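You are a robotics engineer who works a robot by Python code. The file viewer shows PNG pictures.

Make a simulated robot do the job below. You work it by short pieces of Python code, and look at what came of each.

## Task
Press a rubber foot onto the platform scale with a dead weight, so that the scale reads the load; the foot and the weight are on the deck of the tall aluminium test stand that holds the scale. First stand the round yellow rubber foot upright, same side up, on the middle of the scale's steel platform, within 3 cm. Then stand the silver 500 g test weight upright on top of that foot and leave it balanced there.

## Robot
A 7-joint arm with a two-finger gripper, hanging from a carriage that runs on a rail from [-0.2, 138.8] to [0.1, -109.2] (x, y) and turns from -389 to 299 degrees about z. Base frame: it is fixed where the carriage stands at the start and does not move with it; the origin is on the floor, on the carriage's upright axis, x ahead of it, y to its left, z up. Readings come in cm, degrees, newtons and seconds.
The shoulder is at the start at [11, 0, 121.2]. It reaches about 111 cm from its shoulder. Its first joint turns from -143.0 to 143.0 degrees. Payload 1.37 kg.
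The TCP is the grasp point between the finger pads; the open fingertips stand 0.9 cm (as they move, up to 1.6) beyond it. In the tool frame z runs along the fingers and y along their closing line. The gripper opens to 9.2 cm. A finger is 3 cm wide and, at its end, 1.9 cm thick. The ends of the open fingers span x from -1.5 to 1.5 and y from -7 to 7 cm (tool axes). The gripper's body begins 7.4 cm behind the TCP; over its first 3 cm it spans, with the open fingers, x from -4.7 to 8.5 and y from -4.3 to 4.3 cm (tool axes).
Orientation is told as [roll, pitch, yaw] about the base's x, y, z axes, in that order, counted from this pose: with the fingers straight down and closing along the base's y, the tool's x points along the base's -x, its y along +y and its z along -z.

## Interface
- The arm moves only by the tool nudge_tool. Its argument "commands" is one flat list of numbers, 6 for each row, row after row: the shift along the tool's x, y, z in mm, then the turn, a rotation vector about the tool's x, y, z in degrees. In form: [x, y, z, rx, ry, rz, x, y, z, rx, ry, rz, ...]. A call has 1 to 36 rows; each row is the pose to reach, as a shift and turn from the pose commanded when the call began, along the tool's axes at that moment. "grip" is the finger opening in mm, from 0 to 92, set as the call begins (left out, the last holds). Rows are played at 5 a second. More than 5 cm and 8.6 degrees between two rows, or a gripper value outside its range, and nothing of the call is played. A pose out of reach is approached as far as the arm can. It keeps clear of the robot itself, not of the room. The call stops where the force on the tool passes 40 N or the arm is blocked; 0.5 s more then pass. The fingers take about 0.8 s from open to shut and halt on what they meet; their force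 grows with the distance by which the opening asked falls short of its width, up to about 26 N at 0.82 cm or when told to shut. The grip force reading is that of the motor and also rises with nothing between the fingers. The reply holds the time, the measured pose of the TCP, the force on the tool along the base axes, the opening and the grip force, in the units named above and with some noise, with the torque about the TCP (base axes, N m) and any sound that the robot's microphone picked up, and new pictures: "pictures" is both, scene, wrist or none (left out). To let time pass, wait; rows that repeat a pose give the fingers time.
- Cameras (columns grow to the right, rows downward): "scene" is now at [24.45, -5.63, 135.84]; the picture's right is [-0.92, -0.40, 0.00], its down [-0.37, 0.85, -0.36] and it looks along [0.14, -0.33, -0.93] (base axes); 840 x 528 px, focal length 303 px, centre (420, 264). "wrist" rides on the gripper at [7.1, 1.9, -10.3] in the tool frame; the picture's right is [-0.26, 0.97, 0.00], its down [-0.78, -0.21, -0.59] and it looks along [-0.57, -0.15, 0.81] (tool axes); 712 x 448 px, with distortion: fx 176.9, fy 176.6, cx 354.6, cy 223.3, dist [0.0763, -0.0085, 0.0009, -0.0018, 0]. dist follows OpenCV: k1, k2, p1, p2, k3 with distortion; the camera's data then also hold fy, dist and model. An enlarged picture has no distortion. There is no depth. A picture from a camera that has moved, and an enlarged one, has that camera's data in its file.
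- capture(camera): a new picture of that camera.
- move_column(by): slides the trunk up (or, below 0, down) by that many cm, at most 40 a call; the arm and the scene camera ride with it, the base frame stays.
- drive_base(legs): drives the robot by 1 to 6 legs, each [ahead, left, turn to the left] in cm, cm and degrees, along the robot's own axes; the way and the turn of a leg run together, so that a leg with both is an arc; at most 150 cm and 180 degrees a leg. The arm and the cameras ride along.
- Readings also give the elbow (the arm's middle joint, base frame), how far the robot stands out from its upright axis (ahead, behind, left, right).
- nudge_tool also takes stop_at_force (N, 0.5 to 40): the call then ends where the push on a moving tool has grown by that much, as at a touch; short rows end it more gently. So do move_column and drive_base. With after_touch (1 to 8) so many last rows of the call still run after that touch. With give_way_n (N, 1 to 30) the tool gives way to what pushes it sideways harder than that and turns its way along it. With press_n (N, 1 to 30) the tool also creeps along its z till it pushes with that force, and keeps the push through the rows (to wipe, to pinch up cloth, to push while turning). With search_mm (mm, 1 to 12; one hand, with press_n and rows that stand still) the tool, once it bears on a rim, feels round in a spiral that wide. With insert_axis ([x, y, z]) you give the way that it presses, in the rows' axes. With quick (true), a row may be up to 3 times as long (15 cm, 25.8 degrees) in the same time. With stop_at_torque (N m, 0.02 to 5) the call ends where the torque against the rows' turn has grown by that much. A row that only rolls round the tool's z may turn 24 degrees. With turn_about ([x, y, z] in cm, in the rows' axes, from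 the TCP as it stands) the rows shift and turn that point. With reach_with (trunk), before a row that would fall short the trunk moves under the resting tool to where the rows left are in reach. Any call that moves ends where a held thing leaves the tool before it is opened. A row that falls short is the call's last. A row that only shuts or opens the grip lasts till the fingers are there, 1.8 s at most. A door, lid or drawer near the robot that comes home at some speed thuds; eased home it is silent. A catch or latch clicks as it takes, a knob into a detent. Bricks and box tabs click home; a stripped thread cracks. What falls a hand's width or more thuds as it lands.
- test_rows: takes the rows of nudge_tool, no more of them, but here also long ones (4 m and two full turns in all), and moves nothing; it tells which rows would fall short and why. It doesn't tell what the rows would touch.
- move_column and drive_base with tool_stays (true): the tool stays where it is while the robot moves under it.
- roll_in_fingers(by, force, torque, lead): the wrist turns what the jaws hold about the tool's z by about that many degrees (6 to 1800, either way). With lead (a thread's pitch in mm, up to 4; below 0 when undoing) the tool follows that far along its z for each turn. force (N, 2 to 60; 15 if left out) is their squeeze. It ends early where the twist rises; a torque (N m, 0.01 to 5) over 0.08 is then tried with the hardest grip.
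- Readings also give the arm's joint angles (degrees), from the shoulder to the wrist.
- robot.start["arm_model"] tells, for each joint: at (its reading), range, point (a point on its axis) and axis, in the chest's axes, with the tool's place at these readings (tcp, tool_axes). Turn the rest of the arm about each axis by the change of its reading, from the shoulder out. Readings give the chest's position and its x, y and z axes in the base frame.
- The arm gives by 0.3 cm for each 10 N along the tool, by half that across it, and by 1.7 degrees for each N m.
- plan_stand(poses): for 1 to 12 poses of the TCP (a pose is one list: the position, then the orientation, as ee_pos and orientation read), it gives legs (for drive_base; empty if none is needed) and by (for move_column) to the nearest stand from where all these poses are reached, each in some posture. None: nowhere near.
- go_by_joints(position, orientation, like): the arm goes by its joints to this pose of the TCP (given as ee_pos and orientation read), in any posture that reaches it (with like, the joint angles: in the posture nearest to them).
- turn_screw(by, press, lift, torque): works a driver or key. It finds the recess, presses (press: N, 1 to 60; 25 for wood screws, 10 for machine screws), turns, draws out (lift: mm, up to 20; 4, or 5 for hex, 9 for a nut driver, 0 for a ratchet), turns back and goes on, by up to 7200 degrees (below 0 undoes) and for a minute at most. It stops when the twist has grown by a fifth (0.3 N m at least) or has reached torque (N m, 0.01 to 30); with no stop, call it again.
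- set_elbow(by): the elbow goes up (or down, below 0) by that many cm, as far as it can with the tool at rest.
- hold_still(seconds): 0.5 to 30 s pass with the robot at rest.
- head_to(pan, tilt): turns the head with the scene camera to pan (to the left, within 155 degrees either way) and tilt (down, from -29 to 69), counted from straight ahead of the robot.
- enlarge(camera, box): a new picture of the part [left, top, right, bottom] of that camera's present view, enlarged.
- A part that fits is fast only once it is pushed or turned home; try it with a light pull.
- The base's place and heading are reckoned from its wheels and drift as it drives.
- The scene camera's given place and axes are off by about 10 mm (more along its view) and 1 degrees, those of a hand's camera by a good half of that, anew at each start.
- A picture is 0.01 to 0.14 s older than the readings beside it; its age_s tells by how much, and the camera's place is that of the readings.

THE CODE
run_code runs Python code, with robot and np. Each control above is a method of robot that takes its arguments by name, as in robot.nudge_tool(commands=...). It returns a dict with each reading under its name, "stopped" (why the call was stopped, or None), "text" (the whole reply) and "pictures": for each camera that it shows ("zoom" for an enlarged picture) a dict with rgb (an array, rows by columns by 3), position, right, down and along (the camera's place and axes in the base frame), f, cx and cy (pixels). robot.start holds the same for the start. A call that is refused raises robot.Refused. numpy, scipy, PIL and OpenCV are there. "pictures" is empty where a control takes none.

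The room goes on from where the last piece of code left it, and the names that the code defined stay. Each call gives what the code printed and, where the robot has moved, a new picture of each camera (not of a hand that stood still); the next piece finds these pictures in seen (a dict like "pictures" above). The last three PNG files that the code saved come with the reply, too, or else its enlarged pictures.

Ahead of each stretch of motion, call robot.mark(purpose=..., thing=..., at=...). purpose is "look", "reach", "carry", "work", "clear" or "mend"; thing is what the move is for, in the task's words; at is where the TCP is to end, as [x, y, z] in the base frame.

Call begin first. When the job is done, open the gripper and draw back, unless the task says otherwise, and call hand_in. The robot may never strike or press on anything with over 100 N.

Request:
begin()

```text
The code runs in /workdir/runs/start0.
clock: 0.0
ee_pos: [28.39, -36.87, 50.43]
orientation: [-0.1, 0.1, -0.1]
ft_force: [-0.4, -0.4, -0.1]
ft_torque: [0.04, -0.02, 0.02]
width: 9.16
gripper_force: 0.1
joint angles: [53.2, 1.5, 21.9, 28.1, 47.4, -36.7, -37.0]
elbow: [9.92, -23.19, 74.84]
trunk travel left (down, up): [-4.4, 53.7]
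robot x, y, heading: [0.15, -0.04, 0.1]
stands out: [35.2, 14.0, 10.8, 44.0]
chest position: [-0.04, -0.01, 112.71]
chest axes: [[1.0, 0.0, 0.0], [0.0, 1.0, 0.0], [0.0, 0.0, 1.0]]
head pan, tilt: [-66.5, 68.8]
at 0 s; pictures: scene, wrist
```

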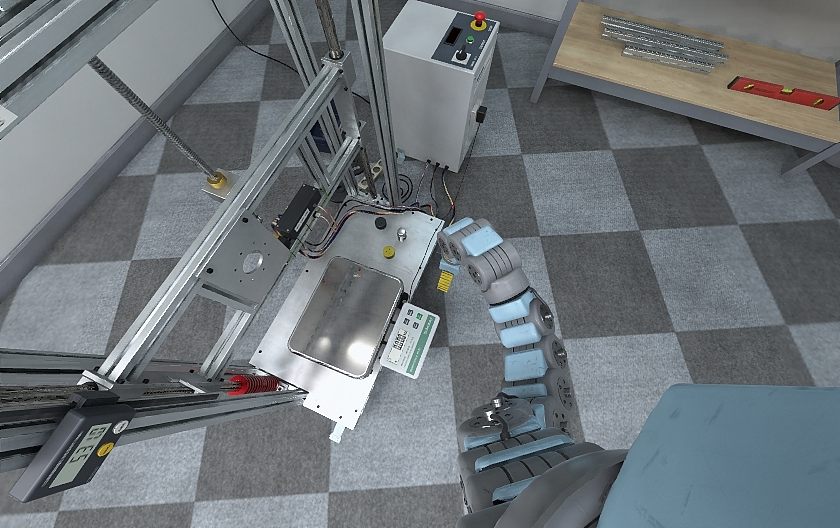

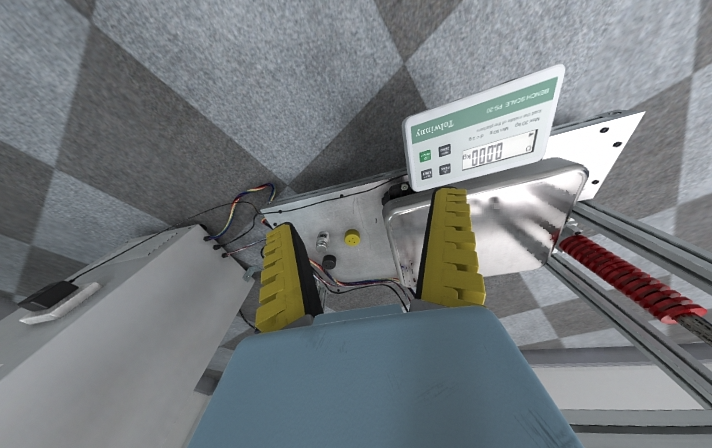

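```python
print(robot.start.keys())
print(robot.start['arm_model'])
for k,v in robot.start['pictures'].items():
    print(k,{a:b for a,b in v.items() if a!='rgb'})
z1=robot.enlarge(camera='scene',box=[360,200,440,270])
z2=robot.enlarge(camera='wrist',box=[295,210,385,285])
z3=robot.enlarge(camera='scene',box=[240,190,470,440])
for z in (z1,z2,z3):
    print({a:(b if a!='rgb' else b.shape) for a,b in z['pictures']['zoom'].items()})
```

```text
dict_keys(['stopped', 'text', 'clock', 'ee_pos', 'orientation', 'ft_force', 'ft_torque', 'width', 'gripper_force', 'joint angles', 'elbow', 'trunk travel left (down, up)', 'robot x, y, heading', 'stands out', 'chest position', 'chest axes', 'head pan, tilt', 'pictures', 'arm_model'])
{'at': [53.24, 1.46, 21.95, 28.08, 47.41, -36.7, -36.98], 'range': [[-141.0, 141.0], [-24.0, 37.0], [-36.0, 36.0], [-17.0, 37.0], [-164.0, 164.0], [-39.0, 39.0], [-172.0, 172.0]], 'point': [[11.0, 0.0, 8.5], [11.31, -0.42, -13.62], [9.87, -2.75, -26.73], [10.17, -23.2, -37.97], [15.28, -27.05, -35.63], [28.33, -36.87, -40.95], [28.33, -36.87, -46.95]], 'axis': [[0.0, 0.0, -1.0], [-2.4035, -1.7954, 0.0], [-1.1934, 1.5976, -0.1531], [-2.4363, -1.5549, 2.7653], [0.7504, -0.5647, 0.3436], [-1.8039, -2.3971, -0.0002], [0.0001, 0.0, -1.0]], 'slides': [False, False, False, False, False, False, False], 'tcp': [28.33, -36.87, -62.25], 'tool_axes': [[-1.0, -0.0003, -0.0001], [-0.0003, 1.0, 0.0], [0.0001, 0.0, -1.0]]}
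scene {'position': array([ 24.45,  -5.63, 135.84]), 'right': array([-0.9169, -0.3992,  0.    ]), 'down': array([-0.3721,  0.8545, -0.3624]), 'along': array([ 0.1447, -0.3322, -0.932 ]), 'f': 303.2, 'cx': 420.0, 'cy': 264.0, 'age_s': 0.023}
wrist {'position': array([ 21.18, -34.87,  60.71]), 'right': array([2.622e-01, 9.651e-01, 5.000e-04]), 'down': array([ 0.7791, -0.212 ,  0.5899]), 'along': array([ 0.5694, -0.1542, -0.8075]), 'f': 176.9, 'cx': 354.6, 'cy': 223.3, 'fy': 176.6, 'dist': array([ 0.0763, -0.0085,  0.0009, -0.0018,  0.    ]), 'model': 'radial', 'age_s': 0.026}
{'position': array([ 24.45,  -5.63, 135.84]), 'right': array([-0.9169, -0.3992,  0.    ]), 'down': array([-0.3721,  0.8545, -0.3624]), 'along': array([ 0.1447, -0.3322, -0.932 ]), 'f': 2287.0, 'cx': 570.9, 'cy': 482.7, 'age_s': 0.023, 'rgb': (528, 840, 3)}
{'position': array([ 21.18, -34.87,  60.71]), 'right': array([2.622e-01, 9.651e-01, 5.000e-04]), 'down': array([ 0.7791, -0.212 ,  0.5899]), 'along': array([ 0.5694, -0.1542, -0.8075]), 'f': 1065.8, 'cx': 442.3, 'cy': 80.3, 'age_s': 0.026, 'rgb': (449, 712, 3)}
{'position': array([ 24.45,  -5.63, 135.84]), 'right': array([-0.9169, -0.3992,  0.    ]), 'down': array([-0.3721,  0.8545, -0.3624]), 'along': array([ 0.1447, -0.3322, -0.932 ]), 'f': 640.4, 'cx': 557.3, 'cy': 156.3, 'age_s': 0.023, 'rgb': (528, 840, 3)}
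at 0 s; pictures: 002_zoom.png, 003_zoom.png, 004_zoom.png
```

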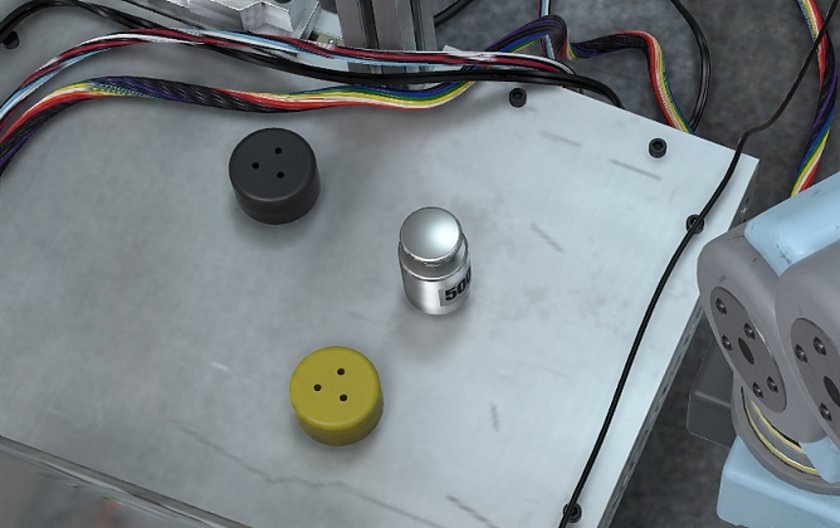

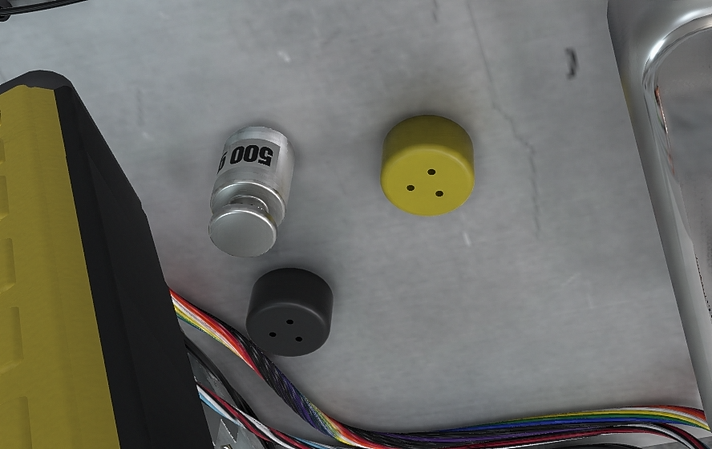

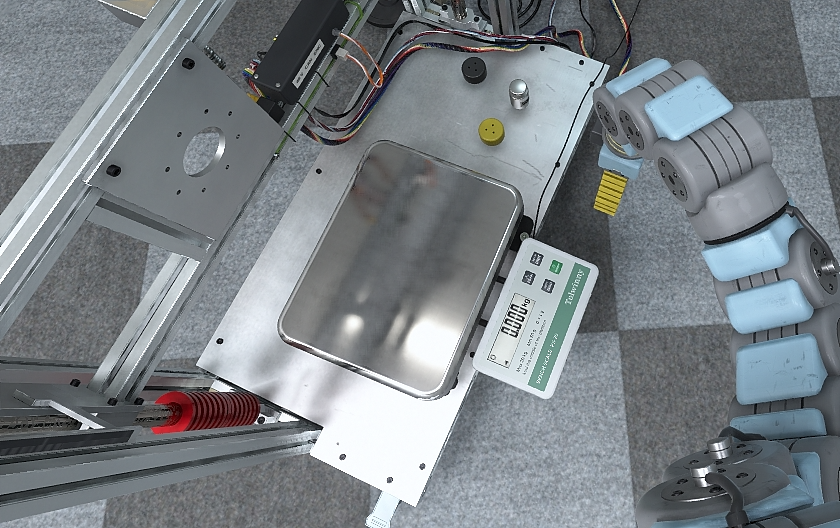

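```python
import cv2
from PIL import Image
from scipy.spatial.transform import Rotation as Rot
def ray(p,u,v):
    if 'dist' in p and p['dist'] is not None:
        K=np.array([[p['f'],0,p['cx']],[0,p.get('fy',p['f']),p['cy']],[0,0,1]])
        x,y=cv2.undistortPointsIter(np.array([[[u,v]]],float),K,np.array(p['dist'],float),None,None,(3,100,1e-9))[0,0]
    else:
        x=(u-p['cx'])/p['f'];y=(v-p['cy'])/p['f']
    d=np.array(p['right'])*x+np.array(p['down'])*y+np.array(p['along'])
    return np.array(p['position'],float),d/np.linalg.norm(d)
def tri(rs):
    A=np.zeros((3,3));b=np.zeros(3)
    for o,d in rs:
        M=np.eye(3)-np.outer(d,d);A+=M;b+=M@o
    X=np.linalg.solve(A,b)
    return X.round(2),[round(float(np.linalg.norm(np.cross(X-o,d))),2) for o,d in rs]
def onz(p,u,v,z):
    o,d=ray(p,u,v);return (o+d*(z-o[2])/d[2]).round(2)
def proj(p,X):
    r=np.array(X,float)-p['position']
    c=np.stack([r@p['right'],r@p['down'],r@p['along']],-1)
    if 'dist' in p:
        K=np.array([[p['f'],0,p['cx']],[0,p.get('fy',p['f']),p['cy']],[0,0,1]])
        return cv2.projectPoints(c.reshape(-1,3),np.zeros(3),np.zeros(3),K,np.array(p['dist'],float))[0].reshape(-1,2).squeeze()
    return np.stack([p['cx']+p['f']*c[...,0]/c[...,2],p['cy']+p['f']*c[...,1]/c[...,2]],-1)
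A=z1['pictures']['zoom'];B=z2['pictures']['zoom'];C=z3['pictures']['zoom']
S0=robot.start['pictures']['scene'];W0=robot.start['pictures']['wrist']
print('yellow',tri([ray(A,334,385.5),ray(B,427,184)]))
print('black',tri([ray(A,271,163.5),ray(B,287,331.5)]))
print('weight',tri([ray(A,430,234),ray(B,242,232)]))
z4=robot.enlarge(camera='wrist',box=[370,50,660,300])
z5=robot.enlarge(camera='wrist',box=[230,160,430,320])
z6=robot.enlarge(camera='scene',box=[0,0,460,440])
```

```text
yellow (array([ 56.52, -46.06,  19.9 ]), [0.91, 0.91])
black (array([ 66.55, -57.68,  18.58]), [0.96, 0.96])
weight (array([ 55.28, -55.63,  21.91]), [1.03, 1.03])
at 0 s; pictures: 005_zoom.png, 006_zoom.png, 007_zoom.png
```

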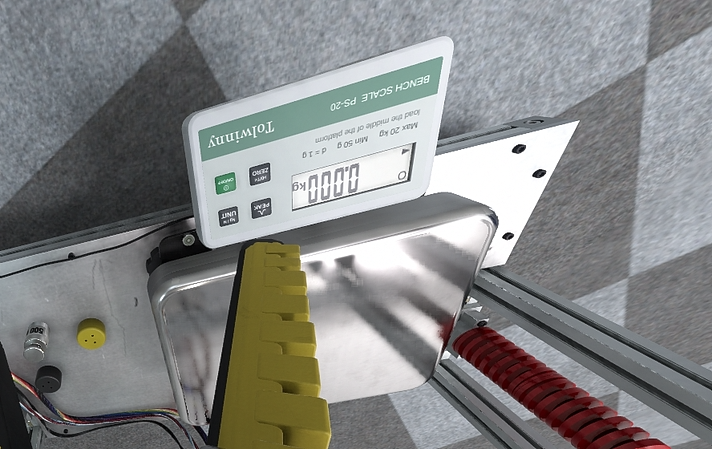

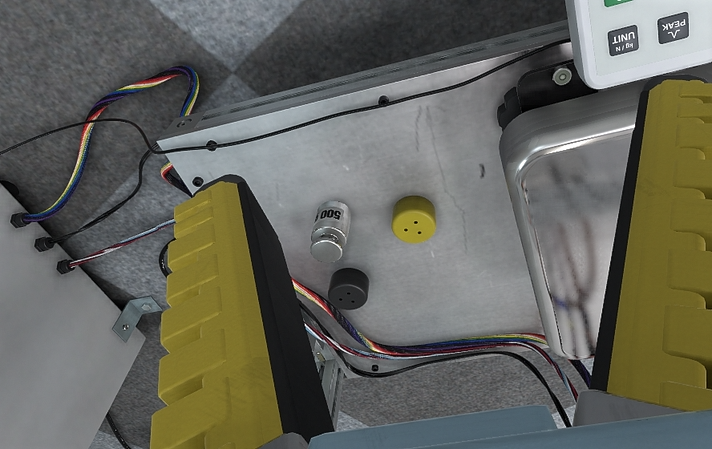

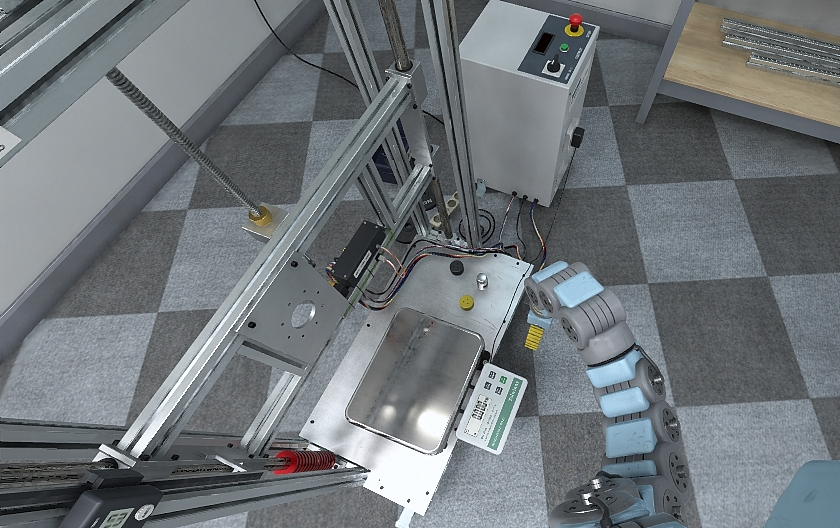

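```python
D=z4['pictures']['zoom'];E=z5['pictures']['zoom'];F=z6['pictures']['zoom']
print('deck corner far', tri([ray(A,759,159),ray(E,158,141)]))
print('screw1', tri([ray(A,695,223),ray(E,212,146)]))
print('screw2', tri([ray(A,658,147),ray(E,198,183)]))
print('screw3', tri([ray(A,572,512),ray(E,384,101)]))
print('deck corner near', tri([ray(C,415,506),ray(D,580,121)]))
print('onoff', tri([ray(C,556,267),ray(D,225,183)]))
print('zero', tri([ray(C,548,286),ray(D,259,174)]))
print('unit', tri([ray(C,536,258),ray(D,228,217)]))
print('peak', tri([ray(C,528,278),ray(D,261,207)]))
print('screw', tri([ray(C,422,466),ray(D,520,149)]))
print('screw', tri([ray(C,389,479),ray(D,540,174)]))
print('screw', tri([ray(C,342,456),ray(D,508,237)]))
z7=robot.enlarge(camera='scene',box=[270,240,450,400])
z8=robot.enlarge(camera='wrist',box=[480,120,712,448])
z9=robot.enlarge(camera='scene',box=[40,250,340,480])
```

```text
deck corner far (array([ 42.18, -72.83,  11.9 ]), [1.22, 1.22])
screw1 (array([ 43.54, -65.91,  14.17]), [1.24, 1.24])
screw2 (array([ 47.6 , -69.87,  14.19]), [1.17, 1.17])
screw3 (array([ 41.39, -44.59,  19.5 ]), [0.97, 0.97])
deck corner near (array([40.2 , 17.59, 17.43]), [0.55, 0.55])
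onoff (array([ 33.23, -25.42,  28.33]), [0.12, 0.12])
zero (array([ 33.31, -22.09,  27.87]), [0.02, 0.02])
unit (array([ 36.84, -25.36,  28.38]), [0.27, 0.27])
peak (array([ 36.82, -21.89,  27.84]), [0.17, 0.17])
screw (array([41.74, 11.85, 17.85]), [0.43, 0.43])
screw (array([45.84, 15.78, 17.67]), [0.4, 0.4])
screw (array([54.72, 15.91, 17.49]), [0.35, 0.35])
at 0 s; pictures: 008_zoom.png, 009_zoom.png, 010_zoom.png
```

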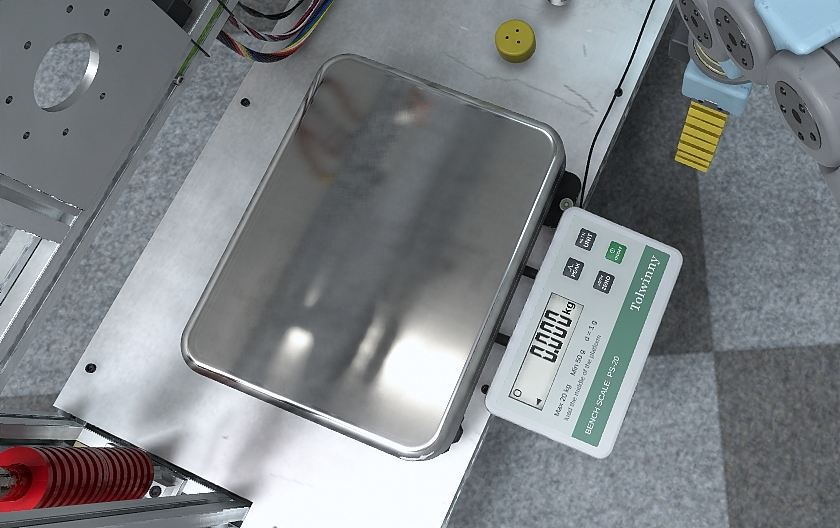

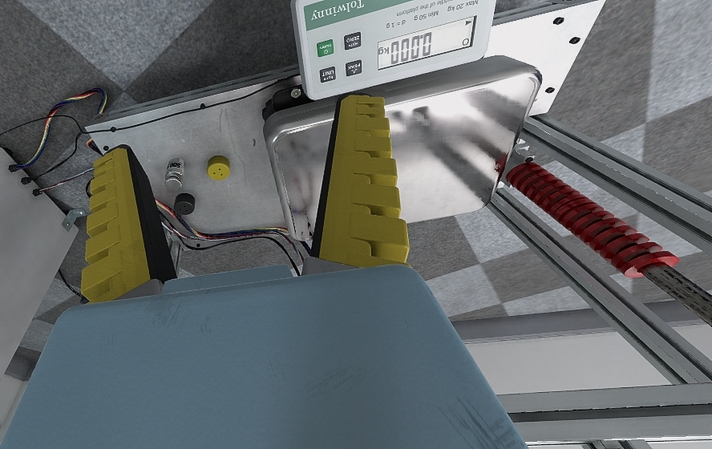

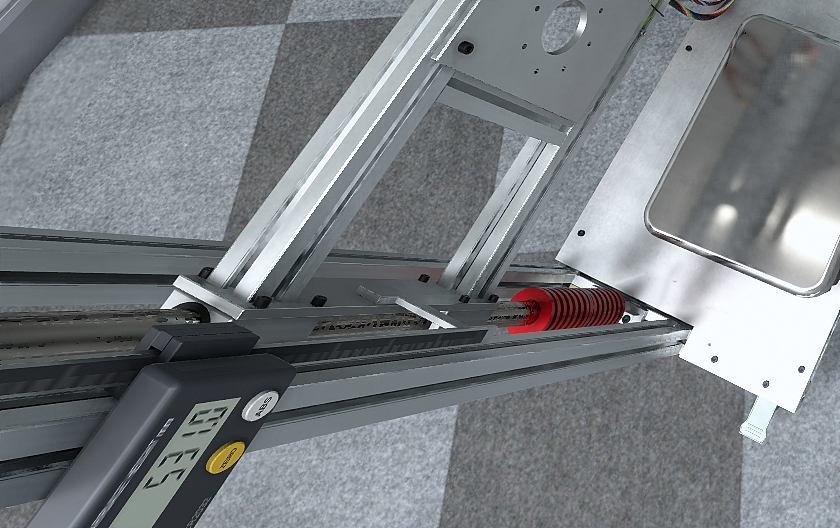

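```python
G=z7['pictures']['zoom'];H=z8['pictures']['zoom'];I=z9['pictures']['zoom']
for uv in [(404,64),(91,25),(33,246),(631,274),(693,73),(293,184)]:
    X=onz(W0,*uv,0);print(uv,X,proj(S0,X))
z10=robot.enlarge(camera='scene',box=[400,200,680,380])
z11=robot.enlarge(camera='wrist',box=[0,0,330,280])
z12=robot.enlarge(camera='scene',box=[420,210,510,300])
```

```text
(404, 64) [ 19.87 -21.71   0.  ] [444.523868   349.89679842]
(91, 25) [ -2.27 -87.26  -0.  ] [535.50280489 242.58959662]
(33, 246) [  40.77 -174.31    0.  ] [505.83556267  98.4997034 ]
(631, 274) [126.39  71.24  -0.  ] [ 94.97207563 465.53217554]
(693, 73) [42.1  43.71  0.  ] [323.52809439 492.06497063]
(293, 184) [ 41.14 -63.3    0.  ] [435.79434386 251.18874343]
at 0 s; pictures: 011_zoom.png, 012_zoom.png, 013_zoom.png
```

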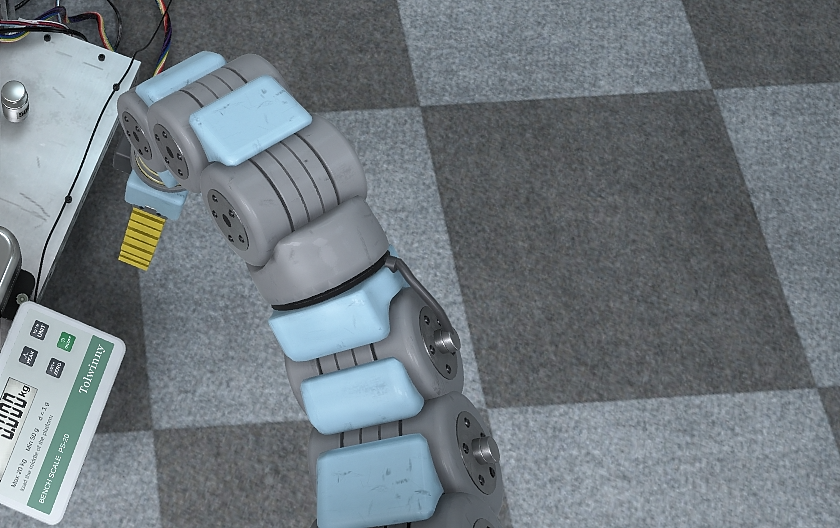

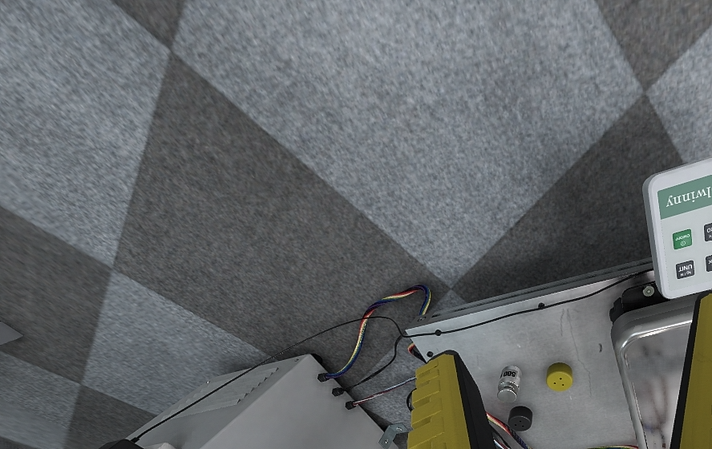

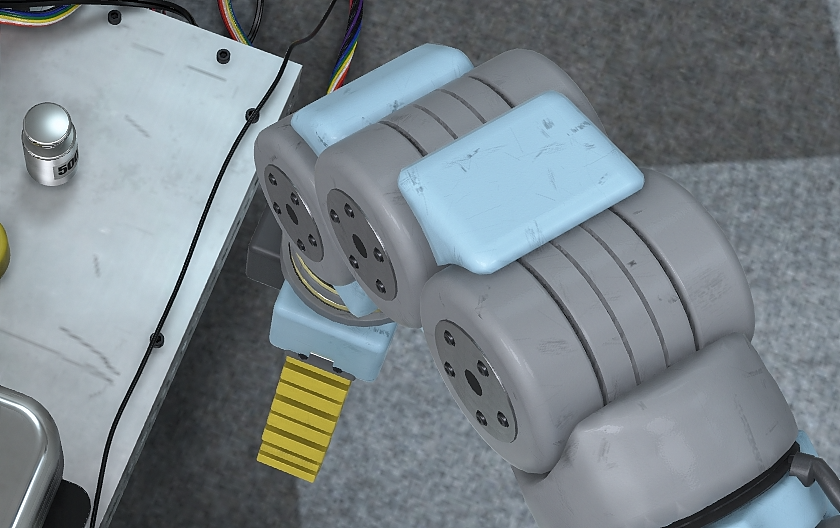

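```python
from scipy.optimize import least_squares
J=z10['pictures']['zoom'];K_=z11['pictures']['zoom'];L=z12['pictures']['zoom']
for uv in [(153,430),(419,105),(711,89),(816,388),(486,408)]: print('S',onz(J,*uv,0))
for uv in [(645,93),(171,50),(451,288),(111,267),(81,384)]: print('W',onz(K_,*uv,0))
print(proj(L,[28.39-1.5,-36.87+6.5,49.53]),proj(L,[28.39+1.5,-36.87+6.5,49.53]))
def corr(p,q):
    # q: offset of the camera in its own axes (cm, deg)
    M=np.stack([p['right'],p['down'],p['along']],1)
    o=dict(p);o['position']=np.array(p['position'])+M@q[:3]
    M2=M@Rot.from_rotvec(np.radians(q[3:6])).as_matrix()
    o['right'],o['down'],o['along']=M2.T
    return o
obs={ # name: list of (cam type, picture, u, v)
'yellow':[('s',A,334,385.5),('w',B,427,184)],
'black':[('s',A,271,163.5),('w',B,287,331.5)],
'weight':[('s',A,430,234),('w',B,242,232)],
'dc1':[('s',A,759,159),('w',E,158,141)],
'dc2':[('s',C,415,506),('w',D,580,121)],
's1':[('s',A,695,223),('w',E,212,146)],
's2':[('s',A,658,146),('w',E,198,183)],
's3':[('s',A,572,512),('w',E,384,101)],
's4':[('s',C,422,466),('w',D,520,149)],
's5':[('s',C,389,479),('w',D,540,174)],
's6':[('s',C,342,456),('w',D,508,237)],
'b1':[('s',G,616,252),('w',D,225,183)],
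'b2':[('s',G,604,282),('w',D,259,174)],
'b3':[('s',G,586,239),('w',D,228,217)],
'b4':[('s',G,574,269),('w',D,261,207)],
'f1':[('s',J,153,430),('w',K_,645,93)],
'f2':[('s',J,419,105),('w',K_,171,50)],
'f3':[('s',J,711,89)],'f4':[('s',J,816,388)],'f5':[('s',J,486,408)],
'f6':[('w',K_,451,288)],'f7':[('w',K_,111,267),('s',S0,523,154)],
}
grid={'f1':(0,0),'f2':(1,1),'f3':(2,1),'f4':(2,0),'f5':(1,0),'f6':(0,1),'f7':(1,2)}
def solve(obs,extra=None,verbose=True):
    names=list(obs)
    X0=[]
    for n in names:
        if n in grid or len(obs[n])<2: X0.append(onz(*obs[n][0][1:4],0))
        else: X0.append(tri([ray(*o[1:4]) for o in obs[n]])[0])
    x0=np.r_[np.zeros(12),[20,-22,-2.7,47],np.ravel(X0)]
    def res(x):
        q={'s':x[:6],'w':x[6:12]};g=x[12:16];P=dict(zip(names,x[16:].reshape(-1,3)))
        r=[q['s']/np.array([.7,.7,1.2,.7,.7,.7]),q['w']/np.array([.4,.4,.7,.4,.4,.4])]
        for n in names:
            for t,p,u,v in obs[n]:
                r.append((proj(corr(p,q[t]),P[n])-[u,v])/(2.0 if n in grid else 1.3))
        e1=np.array([np.cos(g[2]),np.sin(g[2])]);e2=np.array([-e1[1],e1[0]])
        for n,(i,j) in grid.items():
            r.append((P[n]-np.r_[g[:2]+g[3]*(i*e1+j*e2),0])/0.05)
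        r.append([(P['dc1'][2]-P['dc2'][2])/.05,(P['yellow'][2]-P['black'][2])/.2])
        r.append([(P[s][2]-P['s2'][2])/.1 for s in('s1','s3','s4','s5','s6')])
        sc=corr(L,q['s'])
        r.append((proj(sc,[28.39,-36.87+6.7,49.6])-[285,472])/8)
        if extra: r.append(extra(P,q))
        return np.concatenate([np.ravel(a) for a in r])
    s=least_squares(res,x0)
    cov=np.linalg.inv(s.jac.T@s.jac);sd=np.sqrt(np.diag(cov))
    P=dict(zip(names,s.x[16:].reshape(-1,3)));SD=dict(zip(names,sd[16:].reshape(-1,3)))
    if verbose:
        print('cost',s.cost,len(s.fun)-len(s.x));print(s.x[:16].round(2));print(sd[:16].round(2))
        for n in names: print(n,P[n].round(2),SD[n].round(2))
    return s.x[:6],s.x[6:12],P
qs,qw,P=solve(obs)
```

```text
S [ 18.61 -23.76   0.  ]
S [ -3.16 -91.7    0.  ]
S [ -48.19 -114.64    0.  ]
S [-70.73 -69.35   0.  ]
S [-25.86 -46.6    0.  ]
W [ 19.88 -21.62   0.  ]
W [ -2.67 -86.71   0.  ]
W [ 41.04 -65.3   -0.  ]
W [  18.51 -130.54    0.  ]
W [  40.03 -174.11    0.  ]
[308.65480338 501.25919635] [253.2115984  478.16446163]
cost 6.121165776489134 40
[-9.000e-02 -1.200e-01  7.400e-01 -8.500e-01 -2.400e-01  8.500e-01
 -3.200e-01 -1.000e-01 -8.200e-01  3.000e-02  4.000e-02 -2.700e-01
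  1.908e+01 -2.172e+01 -2.680e+00  4.935e+01]
[0.45 0.47 0.98 0.26 0.28 0.35 0.3  0.29 0.47 0.28 0.25 0.3  0.46 0.43
 0.01 0.37]
yellow [ 56.7  -45.6   19.02] [0.54 0.44 0.67]
black [ 65.83 -56.73  19.01] [0.64 0.55 0.68]
weight [ 54.76 -54.76  22.14] [0.53 0.5  0.63]
dc1 [ 40.56 -69.24  16.  ] [0.49 0.65 0.71]
dc2 [40.68 19.57 16.  ] [0.53 0.66 0.71]
s1 [ 42.42 -63.76  16.36] [0.48 0.59 0.69]
s2 [ 46.3  -67.61  16.36] [0.52 0.63 0.69]
s3 [ 42.09 -44.67  16.36] [0.44 0.43 0.69]
s4 [42.25 13.71 16.36] [0.52 0.6  0.69]
s5 [46.41 17.63 16.36] [0.55 0.64 0.69]
s6 [55.45 17.59 16.36] [0.62 0.65 0.7 ]
b1 [ 33.8  -24.44  25.13] [0.38 0.34 0.65]
b2 [ 33.78 -20.94  25.05] [0.38 0.35 0.63]
b3 [ 37.39 -24.41  25.73] [0.4  0.35 0.64]
b4 [ 37.27 -20.87  25.6 ] [0.4  0.35 0.62]
f1 [ 19.08 -21.72  -0.  ] [0.46 0.42 0.05]
f2 [ -3.4 -87.8   0. ] [0.61 0.63 0.05]
f3 [ -47.69 -109.59   -0.  ] [0.88 0.87 0.05]
f4 [-69.49 -65.31   0.  ] [0.93 0.78 0.05]
f5 [-25.2  -43.52   0.  ] [0.64 0.53 0.05]
f6 [ 40.87 -66.    -0.  ] [0.46 0.51 0.05]
f7 [  18.38 -132.08    0.  ] [0.74 0.88 0.05]
at 0 s; pictures: none, as the robot has not moved
```

```python
Gc=corr(G,qs);Dc=corr(D,qw);Hc=corr(H,qw);Ic=corr(I,qs);Fc=corr(F,qs);Ec=corr(E,qw);Cc=corr(C,qs)
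for z in (22,24,26):
    print('z',z)
    print(' scene far(-y) edge',onz(Gc,380,64,z),onz(Gc,530,120,z))
    print(' scene back(+x) edge',onz(Gc,305,100,z),onz(Gc,190,325,z))
    print(' scene near(+y) edge',onz(Gc,210,376,z),onz(Gc,390,448,z))
    print(' scene front(-x) edge',onz(Gc,555,170,z),onz(Gc,445,425,z))
    print(' wrist back',onz(Dc,330,403,z),onz(Dc,415,386,z),' wrist -y edge',onz(Dc,160,340,z),onz(Dc,178,410,z),' +y edge',onz(Dc,490,245,z),onz(Dc,440,362,z))
print('post near front',onz(Ic,683,345,16),onz(Ic,690,326,16),'back',onz(Ic,560,262,16))
print('post far front',onz(Fc,470,248,16),onz(Fc,481,248,16))
def onx(p,u,v,x):
    o,d=ray(p,u,v);return (o+d*(x-o[0])/d[0]).round(2)
def ony(p,u,v,y):
    o,d=ray(p,u,v);return (o+d*(y-o[1])/d[1]).round(2)
print('spring top',tri([ray(Ic,528,311),ray(Hc,655,265)]))
for x in (62,65,68):
    print(x,'carriage low bar',onx(Ic,490,295,x),onx(Ic,650,15,x),onx(Cc,365,35,x),' wrist',onx(Hc,510,396,x),onx(Hc,700,384,x),'box',onx(Cc,298,105,x),onx(Cc,345,15,x), 'wires',onx(Cc,385,80,x),onx(Cc,335,143,x))
```

```text
z 22
 scene far(-y) edge [ 69.47 -35.    22.  ] [ 49.63 -35.52  22.  ]
 scene back(+x) edge [ 75.65 -27.4   22.  ] [74.55  0.8  22.  ]
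 scene near(+y) edge [69.66  4.65 22.  ] [48.12  3.58 22.  ]
 scene front(-x) edge [ 44.37 -31.06  22.  ] [43.75 -0.77 22.  ]
 wrist back [80.76 -6.08 22.  ] [79.53  7.79 22.  ]  wrist -y edge [ 57.08 -34.33  22.  ] [ 75.62 -33.65  22.  ]  +y edge [51.72  9.22 22.  ] [73.93 10.07 22.  ]
z 24
 scene far(-y) edge [ 68.68 -34.49  24.  ] [ 49.19 -35.    24.  ]
 scene back(+x) edge [ 74.75 -27.02  24.  ] [73.66  0.68 24.  ]
 scene near(+y) edge [68.87  4.46 24.  ] [47.71  3.41 24.  ]
 scene front(-x) edge [ 44.03 -30.61  24.  ] [43.41 -0.86 24.  ]
 wrist back [77.7  -7.56 24.  ] [76.53  5.61 24.  ]  wrist -y edge [ 55.22 -34.37  24.  ] [ 72.82 -33.72  24.  ]  +y edge [50.13  6.96 24.  ] [71.22  7.78 24.  ]
z 26
 scene far(-y) edge [ 67.89 -33.97  26.  ] [ 48.75 -34.47  26.  ]
 scene back(+x) edge [ 73.85 -26.64  26.  ] [72.78  0.56 26.  ]
 scene near(+y) edge [68.07  4.27 26.  ] [47.3   3.25 26.  ]
 scene front(-x) edge [ 43.68 -30.17  26.  ] [43.08 -0.95 26.  ]
 wrist back [74.63 -9.03 26.  ] [73.53  3.43 26.  ]  wrist -y edge [ 53.36 -34.4   26.  ] [ 70.02 -33.79  26.  ]  +y edge [48.55  4.71 26.  ] [68.5   5.48 26.  ]
post near front [60.97 17.98 16.  ] [61.35 15.16 16.  ] back [85.91 15.03 16.  ]
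post far front [ 65.41 -66.89  16.  ] [ 61.59 -68.48  16.  ]
spring top (array([73.77, 17.64, 39.88]), [0.33, 0.33])
62 carriage low bar [62.   10.13 70.55] [ 62.   -17.75  72.07] [ 62.   -33.86  68.81]  wrist [ 62.   -16.63  54.76] [62.   -1.4  54.66] box [ 62.   -21.69  73.21] [ 62.   -32.8   74.63] wires [ 62.   -33.15  58.41] [ 62.   -21.89  61.7 ]
65 carriage low bar [65.   11.42 65.35] [ 65.   -18.7   66.99] [ 65.   -36.1   63.48]  wrist [ 65.   -15.29  54.29] [65.    1.04 54.18] box [ 65.   -22.96  68.23] [ 65.   -34.95  69.76] wires [ 65.   -35.34  52.23] [ 65.   -23.17  55.79]
68 carriage low bar [68.   12.71 60.15] [ 68.   -19.65  61.92] [ 68.   -38.35  58.14]  wrist [ 68.   -13.96  53.82] [68.    3.47 53.7 ] box [ 68.   -24.22  63.25] [ 68.   -37.11  64.9 ] wires [ 68.   -37.53  46.06] [ 68.   -24.46  49.88]
at 0 s; pictures: none, as the robot has not moved
```

```python
for yaw in (0,30):
    poses=[[56.7,-45.6,17.3,0,0,yaw],[56.7,-45.6,35,0,0,yaw],[58.2,-15.2,28,0,0,yaw],[54.8,-54.8,18.5,0,0,yaw],[58.2,-15.2,42,0,0,yaw]]
    r=robot.plan_stand(poses=poses);print(r['text'])
    for p in poses: print(p,robot.plan_stand(poses=[p])['text'])
# finger geometry in the start picture
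for uv in [(290,224),(436,190),(307,316),(421,300),(266,235),(467,191),(256,328),(485,303)]:
    print(uv,onx(W0,*uv,28.39-1.5)-[28.39,-36.87,50.43])
```

```text
legs: None
by: None
[56.7, -45.6, 17.3, 0, 0, 0] legs: None
by: None
[56.7, -45.6, 35, 0, 0, 0] legs: [[0.04, -37.39, 0.0]]
by: 0.0
[58.2, -15.2, 28, 0, 0, 0] legs: None
by: None
[54.8, -54.8, 18.5, 0, 0, 0] legs: None
by: None
[58.2, -15.2, 42, 0, 0, 0] legs: [[0.01, -7.39, 0.0]]
by: 0.0
legs: None
by: None
[56.7, -45.6, 17.3, 0, 0, 30] legs: None
by: None
[56.7, -45.6, 35, 0, 0, 30] legs: [[0.04, -37.39, 0.0]]
by: 0.0
[58.2, -15.2, 28, 0, 0, 30] legs: None
by: None
[54.8, -54.8, 18.5, 0, 0, 30] legs: None
by: None
[58.2, -15.2, 42, 0, 0, 30] legs: [[0.01, -7.39, 0.0]]
by: 0.0
(290, 224) [-1.5  -4.02  0.65]
(436, 190) [-1.5   5.39  0.65]
(307, 316) [-1.5  -1.27  7.07]
(421, 300) [-1.5   2.63  7.09]
(266, 235) [-1.5  -5.46  1.33]
(467, 191) [-1.5   6.63  1.49]
(256, 328) [-1.5  -3.16  7.18]
(485, 303) [-1.5   4.28  7.38]
at 0 s; pictures: scene, wrist
```

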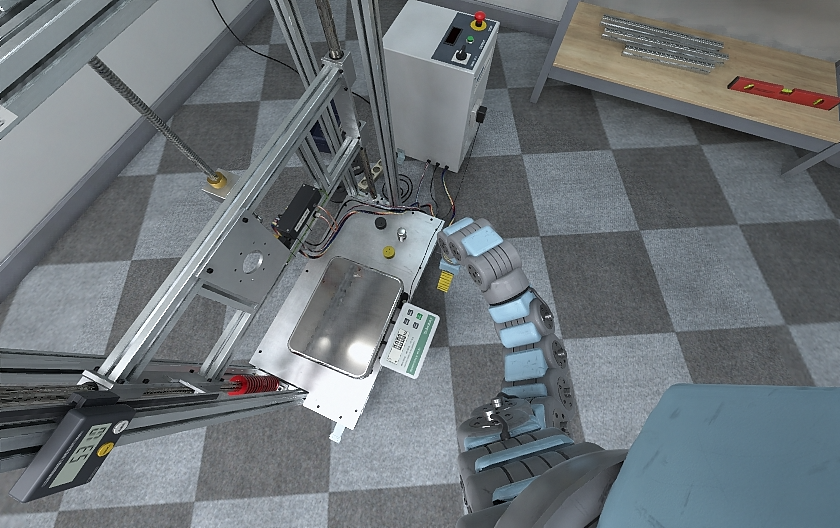

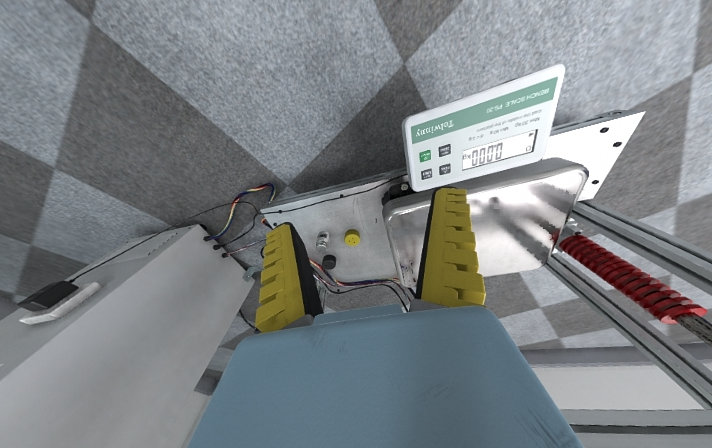

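```python
for pitch in (-10,-15,-20,-25,-30,-35,-40,-50):
    out=[]
    for p in [[56.7,-45.6,17.0],[54.8,-54.8,18.0],[58.2,-15.2,27.5]]:
        r=robot.plan_stand(poses=[p+[0,pitch,0]]);out.append((r['legs'],r['by']))
    print(pitch,out)
```

```text
-10 [(None, None), (None, None), ([[0.02, -14.89, 0.0]], 0.0)]
-15 [(None, None), (None, None), ([[0.01, -7.39, 0.0]], 0.0)]
-20 [(None, None), (None, None), ([[0.01, -7.39, 0.0]], 0.0)]
-25 [(None, None), (None, None), ([[0.01, -7.39, 0.0]], 0.0)]
-30 [(None, None), (None, None), ([[0.01, -7.39, 0.0]], 0.0)]
-35 [(None, None), (None, None), ([[0.01, -7.39, 0.0]], 0.0)]
-40 [(None, None), (None, None), ([[0.01, -7.39, 0.0]], 0.0)]
-50 [(None, None), (None, None), (None, None)]
at 0 s; pictures: scene, wrist
```

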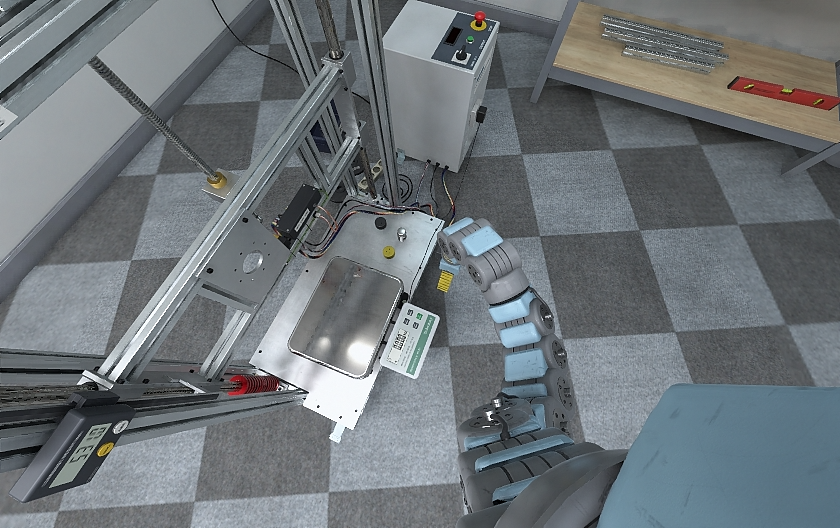

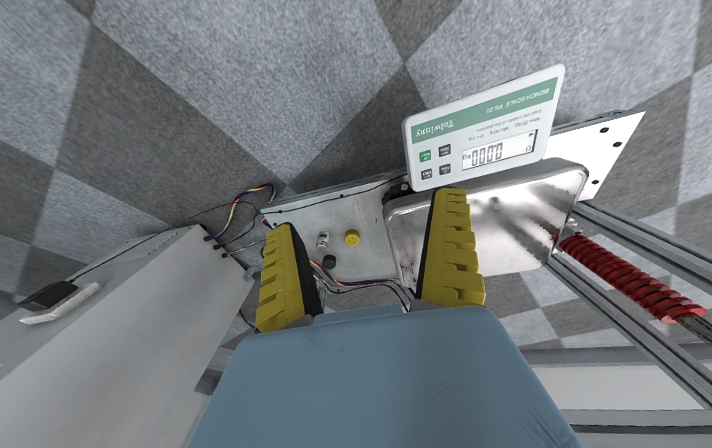

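```python
R0=np.diag([-1.,1,-1])
def Rof(o): return Rot.from_euler('xyz',o,degrees=True).as_matrix()@R0
def oof(R): return Rot.from_matrix(R@R0.T).as_euler('xyz',degrees=True)
def row(p0,Ra,p,Rb):
    return list(Ra.T@(np.array(p,float)-p0)*10)+list(np.degrees(Rot.from_matrix(Ra.T@Rb).as_rotvec()))
p0=np.array(robot.start['ee_pos']);Ra=Rof(robot.start['orientation'])
for pitch in (0,-10,-15,-20,-25,-30):
    r=robot.test_rows(commands=[float(a) for z in (35,30,27,25,23,22,21,20,19) for a in row(p0,Ra,[56.7,0,z],Rof([0,pitch,0]))])
    print(pitch,r['text'])
print(r.keys())
```

```text
0 would fall short: row 4, 5, 6, 7, 8, 9 (row 4: the arm is stretched; short by 0.8 cm and 0.0 degrees; no clear posture reaches the last pose from here; with reach_with the robot looks for a place from which the rows are in reach)
-10 would fall short: row 6, 7, 8, 9 (row 6: the arm is stretched; short by 0.9 cm and 0.0 degrees; no clear posture reaches the last pose from here; with reach_with the robot looks for a place from which the rows are in reach)
-15 would fall short: row 7, 8, 9 (row 7: the arm is stretched; short by 1.0 cm and 0.0 degrees; no clear posture reaches the last pose from here; with reach_with the robot looks for a place from which the rows are in reach)
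-20 would fall short: row 7, 8, 9 (row 7: the arm is stretched; short by 0.5 cm and 0.0 degrees; no clear posture reaches the last pose from here; with reach_with the robot looks for a place from which the rows are in reach)
-25 would fall short: row 8, 9 (row 8: the arm is stretched; short by 1.2 cm and 0.0 degrees; no clear posture reaches the last pose from here; with reach_with the robot looks for a place from which the rows are in reach)
-30 would fall short: row 8, 9 (row 8: the arm is stretched; short by 1.2 cm and 0.0 degrees; no clear posture reaches the last pose from here; with reach_with the robot looks for a place from which the rows are in reach)
dict_keys(['stopped', 'text', 'would fall short', 'pictures'])
at 0 s; pictures: scene, wrist
```

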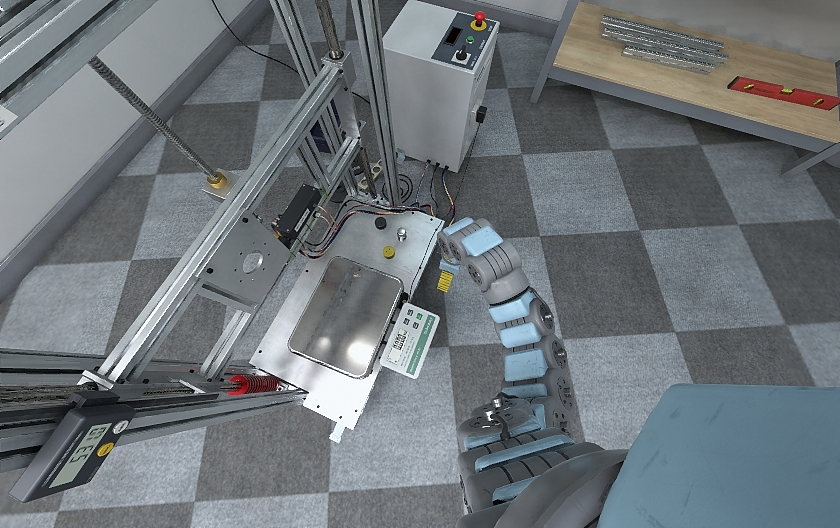

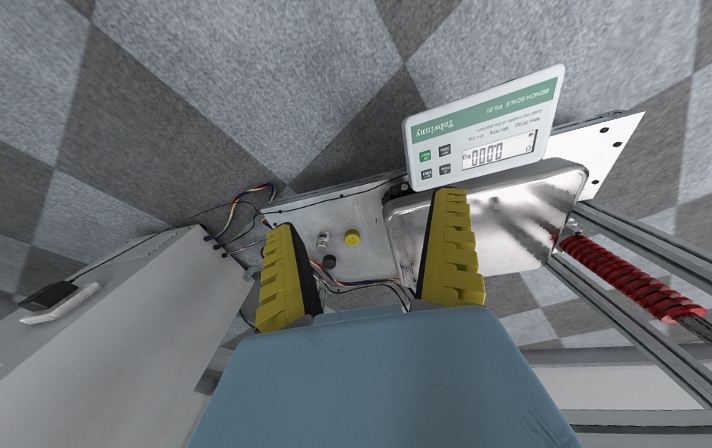

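```python
off=np.array([0,44,4.4])
way=[(p0+[0,11,0],[0,0,0]),(p0+[0,22,0],[0,0,0]),(p0+[0,33,0],[0,0,0]),(p0+[0,44,0],[0,0,0])]+[(np.array(p)+off,o) for p,o in [([51,-45.6,30],[0,-22,0]),([56.7,-45.6,18],[0,-22,0]),([56,-45,34],[0,-22,0]),([58.2,-15.2,34],[0,-22,25]),([58.2,-15.2,28],[0,-22,25]),([55,-17,36],[0,-22,25]),([52,-54,34],[0,-22,-10]),([54.8,-54.8,18.5],[0,-22,-10]),([54.8,-54.8,38],[0,-22,-10]),([58.2,-15.2,38],[0,-22,25]),([58.2,-15.2,31],[0,-22,25])]]
print(robot.test_rows(commands=[float(a) for p,o in way for a in row(p0,Ra,p,Rof(o))])['text'])
Sc=corr(S0,qs)
print('cabinet',onz(Sc,459,172,0),onz(Sc,398,153,0))
```

```text
would fall short: row 2, 3, 4, 5 (row 2: joint 3, 4 at its end (1 is at the shoulder); short by 1.3 cm and 0.0 degrees; another posture of the arm reaches the last pose; with reach_with the robot looks for a place from which the rows are in reach)
cabinet [  46.44 -108.25    0.  ] [  81.84 -107.27    0.  ]
at 0 s; pictures: scene, wrist
```

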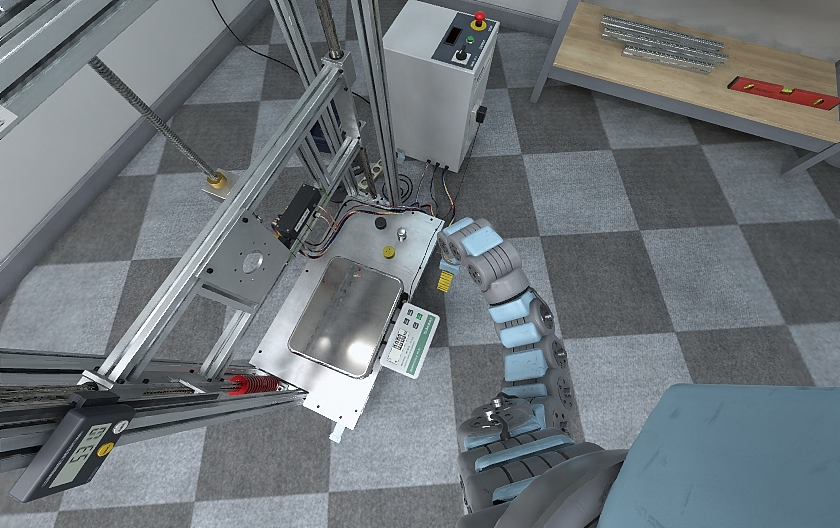

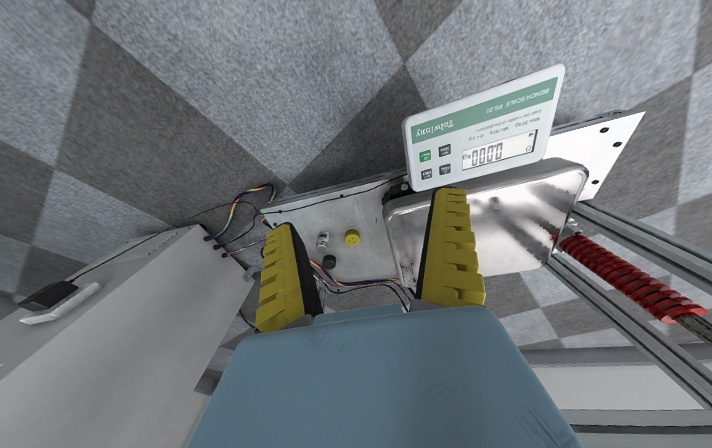

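```python
pa=np.array([48,-44,33.])
way=[(pa+[0,d,4.4],[0,-22,0]) for d in (0,11,22,33,44)]+[(np.array(p)+off,o) for p,o in [([54,-45.6,25],[0,-22,0]),([56.7,-45.6,18],[0,-22,0]),([56.7,-45.6,17.5],[0,-22,0]),([56.7,-45.6,17],[0,-22,0]),([56,-45,34],[0,-22,0]),([58.2,-15.2,34],[0,-22,25]),([58.2,-15.2,28],[0,-22,25]),([55,-17,36],[0,-22,25]),([52,-54,34],[0,-22,-10]),([54.8,-54.8,18.5],[0,-22,-10]),([54.8,-54.8,38],[0,-22,-10]),([58.2,-15.2,38],[0,-22,25]),([58.2,-15.2,31],[0,-22,25])]]
print(robot.test_rows(commands=[float(a) for p,o in way for a in row(p0,Ra,p,Rof(o))])['text'])
way=[(pa+[0,d,4.4],[0,-22,0]) for d in (0,11,22,33,44)]+[(np.array(p)+off,o) for p,o in [([54,-45.6,25],[0,-22,0]),([56.7,-45.6,18],[0,-22,0]),([56,-45,34],[0,-22,0]),([58.2,-15.2,34],[0,-22,0]),([58.2,-15.2,28],[0,-22,0]),([58.2,-15.2,27],[0,-22,0]),([55,-17,36],[0,-22,0]),([52,-54,34],[0,-15,0]),([54.8,-54.8,19],[0,-15,0]),([54.8,-54.8,18.3],[0,-15,0]),([54.8,-54.8,38],[0,-15,0]),([58.2,-15.2,38],[0,-15,0]),([58.2,-15.2,31],[0,-15,0])]]
print(robot.test_rows(commands=[float(a) for p,o in way for a in row(p0,Ra,p,Rof(o))])['text'])
```

```text
every row is in reach
every row is in reach
at 0 s; pictures: scene, wrist
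```

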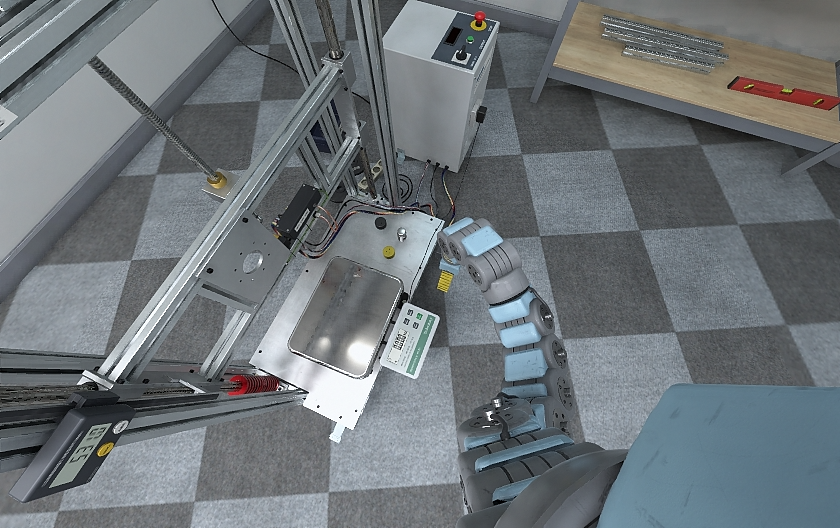

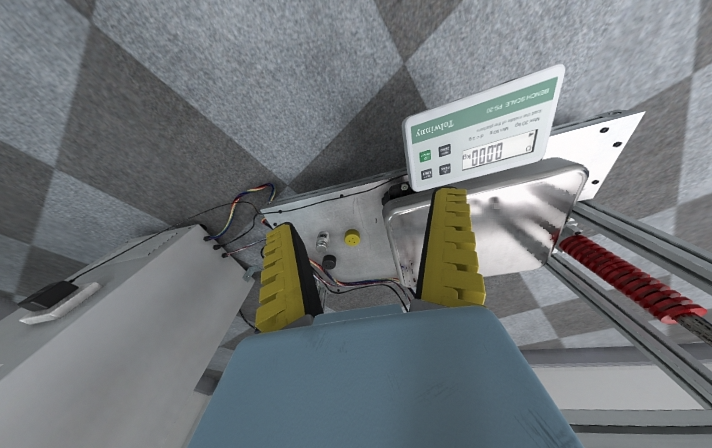

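```python
from scipy.spatial.transform import Slerp
from scipy.interpolate import BSpline
st={'r':robot.start}
def keep(r):
    st['r']=r
    print({k:r[k] for k in ('stopped','clock','ee_pos','orientation','ft_force','ft_torque','width','gripper_force','joint angles','elbow','trunk travel left (down, up)','robot x, y, heading') if k in r}, {k:r[k] for k in r if 'sound' in k or 'hear' in k or 'mean' in k})
    return r
def path(pts,o,step=3.0,nmin=3,frm=None):
    p0=np.array(st['r']['ee_pos'],float) if frm is None else np.array(frm[0],float)
    Ra=Rof(st['r']['orientation'] if frm is None else frm[1]);Rb=Ra if o is None else Rof(o)
    c=np.array([p0]+[np.array(p,float) for p in pts]);k=min(2,len(c)-1)
    t=np.r_[np.zeros(k),np.linspace(0,1,len(c)-k+1),np.ones(k)]
    X=BSpline(t,c,k)(np.linspace(0,1,400));s=np.r_[0,np.cumsum(np.linalg.norm(np.diff(X,axis=0),axis=1))]
    ang=np.degrees(Rot.from_matrix(Ra.T@Rb).magnitude())
    n=int(max(nmin,np.ceil(1.5*s[-1]/step),np.ceil(1.5*ang/6)));n=min(n,36)
    u=np.arange(1,n+1)/n;u=u*u*(3-2*u)
    sl=Slerp([0,1],Rot.from_matrix([Ra,Rb]))
    Q=np.stack([np.interp(u*s[-1],s,X[:,i]) for i in range(3)],1)
    return [float(a) for q,w in zip(Q,u) for a in row(p0,Ra,q,sl(min(w,1)).as_matrix())],Q
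pa=[49,-45,34]
robot.mark(purpose='reach',thing='yellow rubber foot',at=pa)
keep(robot.move_column(by=-4.4))
cmd,Q=path([pa],[0,-20,0],step=4)
t=robot.test_rows(commands=cmd);print(t['text'])
if 'every row' in t['text']:
    r1=keep(robot.nudge_tool(commands=cmd,grip=70,pictures='wrist'))
    if r1['stopped'] is None:
        zb=robot.enlarge(camera='wrist',box=[260,110,440,250])
```

```text
{'stopped': None, 'clock': 1.2, 'ee_pos': [28.33, -36.89, 46.12], 'orientation': [-0.1, 0.1, -0.1], 'ft_force': [-0.5, -0.4, 0.3], 'ft_torque': [0.03, 0.02, 0.02], 'width': 9.16, 'gripper_force': 0.0, 'joint angles': [53.2, 1.5, 21.9, 28.1, 47.3, -36.7, -37.0], 'elbow': [10.15, -23.51, 70.33], 'trunk travel left (down, up)': [0.0, 58.1], 'robot x, y, heading': [0.15, -0.04, 0.1]} {}
every row is in reach
{'stopped': None, 'clock': 3.8, 'ee_pos': [48.95, -44.9, 34.08], 'orientation': [0.1, -20.1, -0.1], 'ft_force': [0.3, 0.2, 1.0], 'ft_torque': [-0.02, -0.02, 0.02], 'width': 7.02, 'gripper_force': 1.5, 'joint angles': [33.9, 12.7, 13.2, 6.3, 42.4, -19.8, -68.5], 'elbow': [29.27, -28.5, 68.94], 'trunk travel left (down, up)': [0.0, 58.1], 'robot x, y, heading': [0.15, -0.04, 0.1]} {}
at 4 s; pictures: scene, wrist, 067_zoom.png
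```

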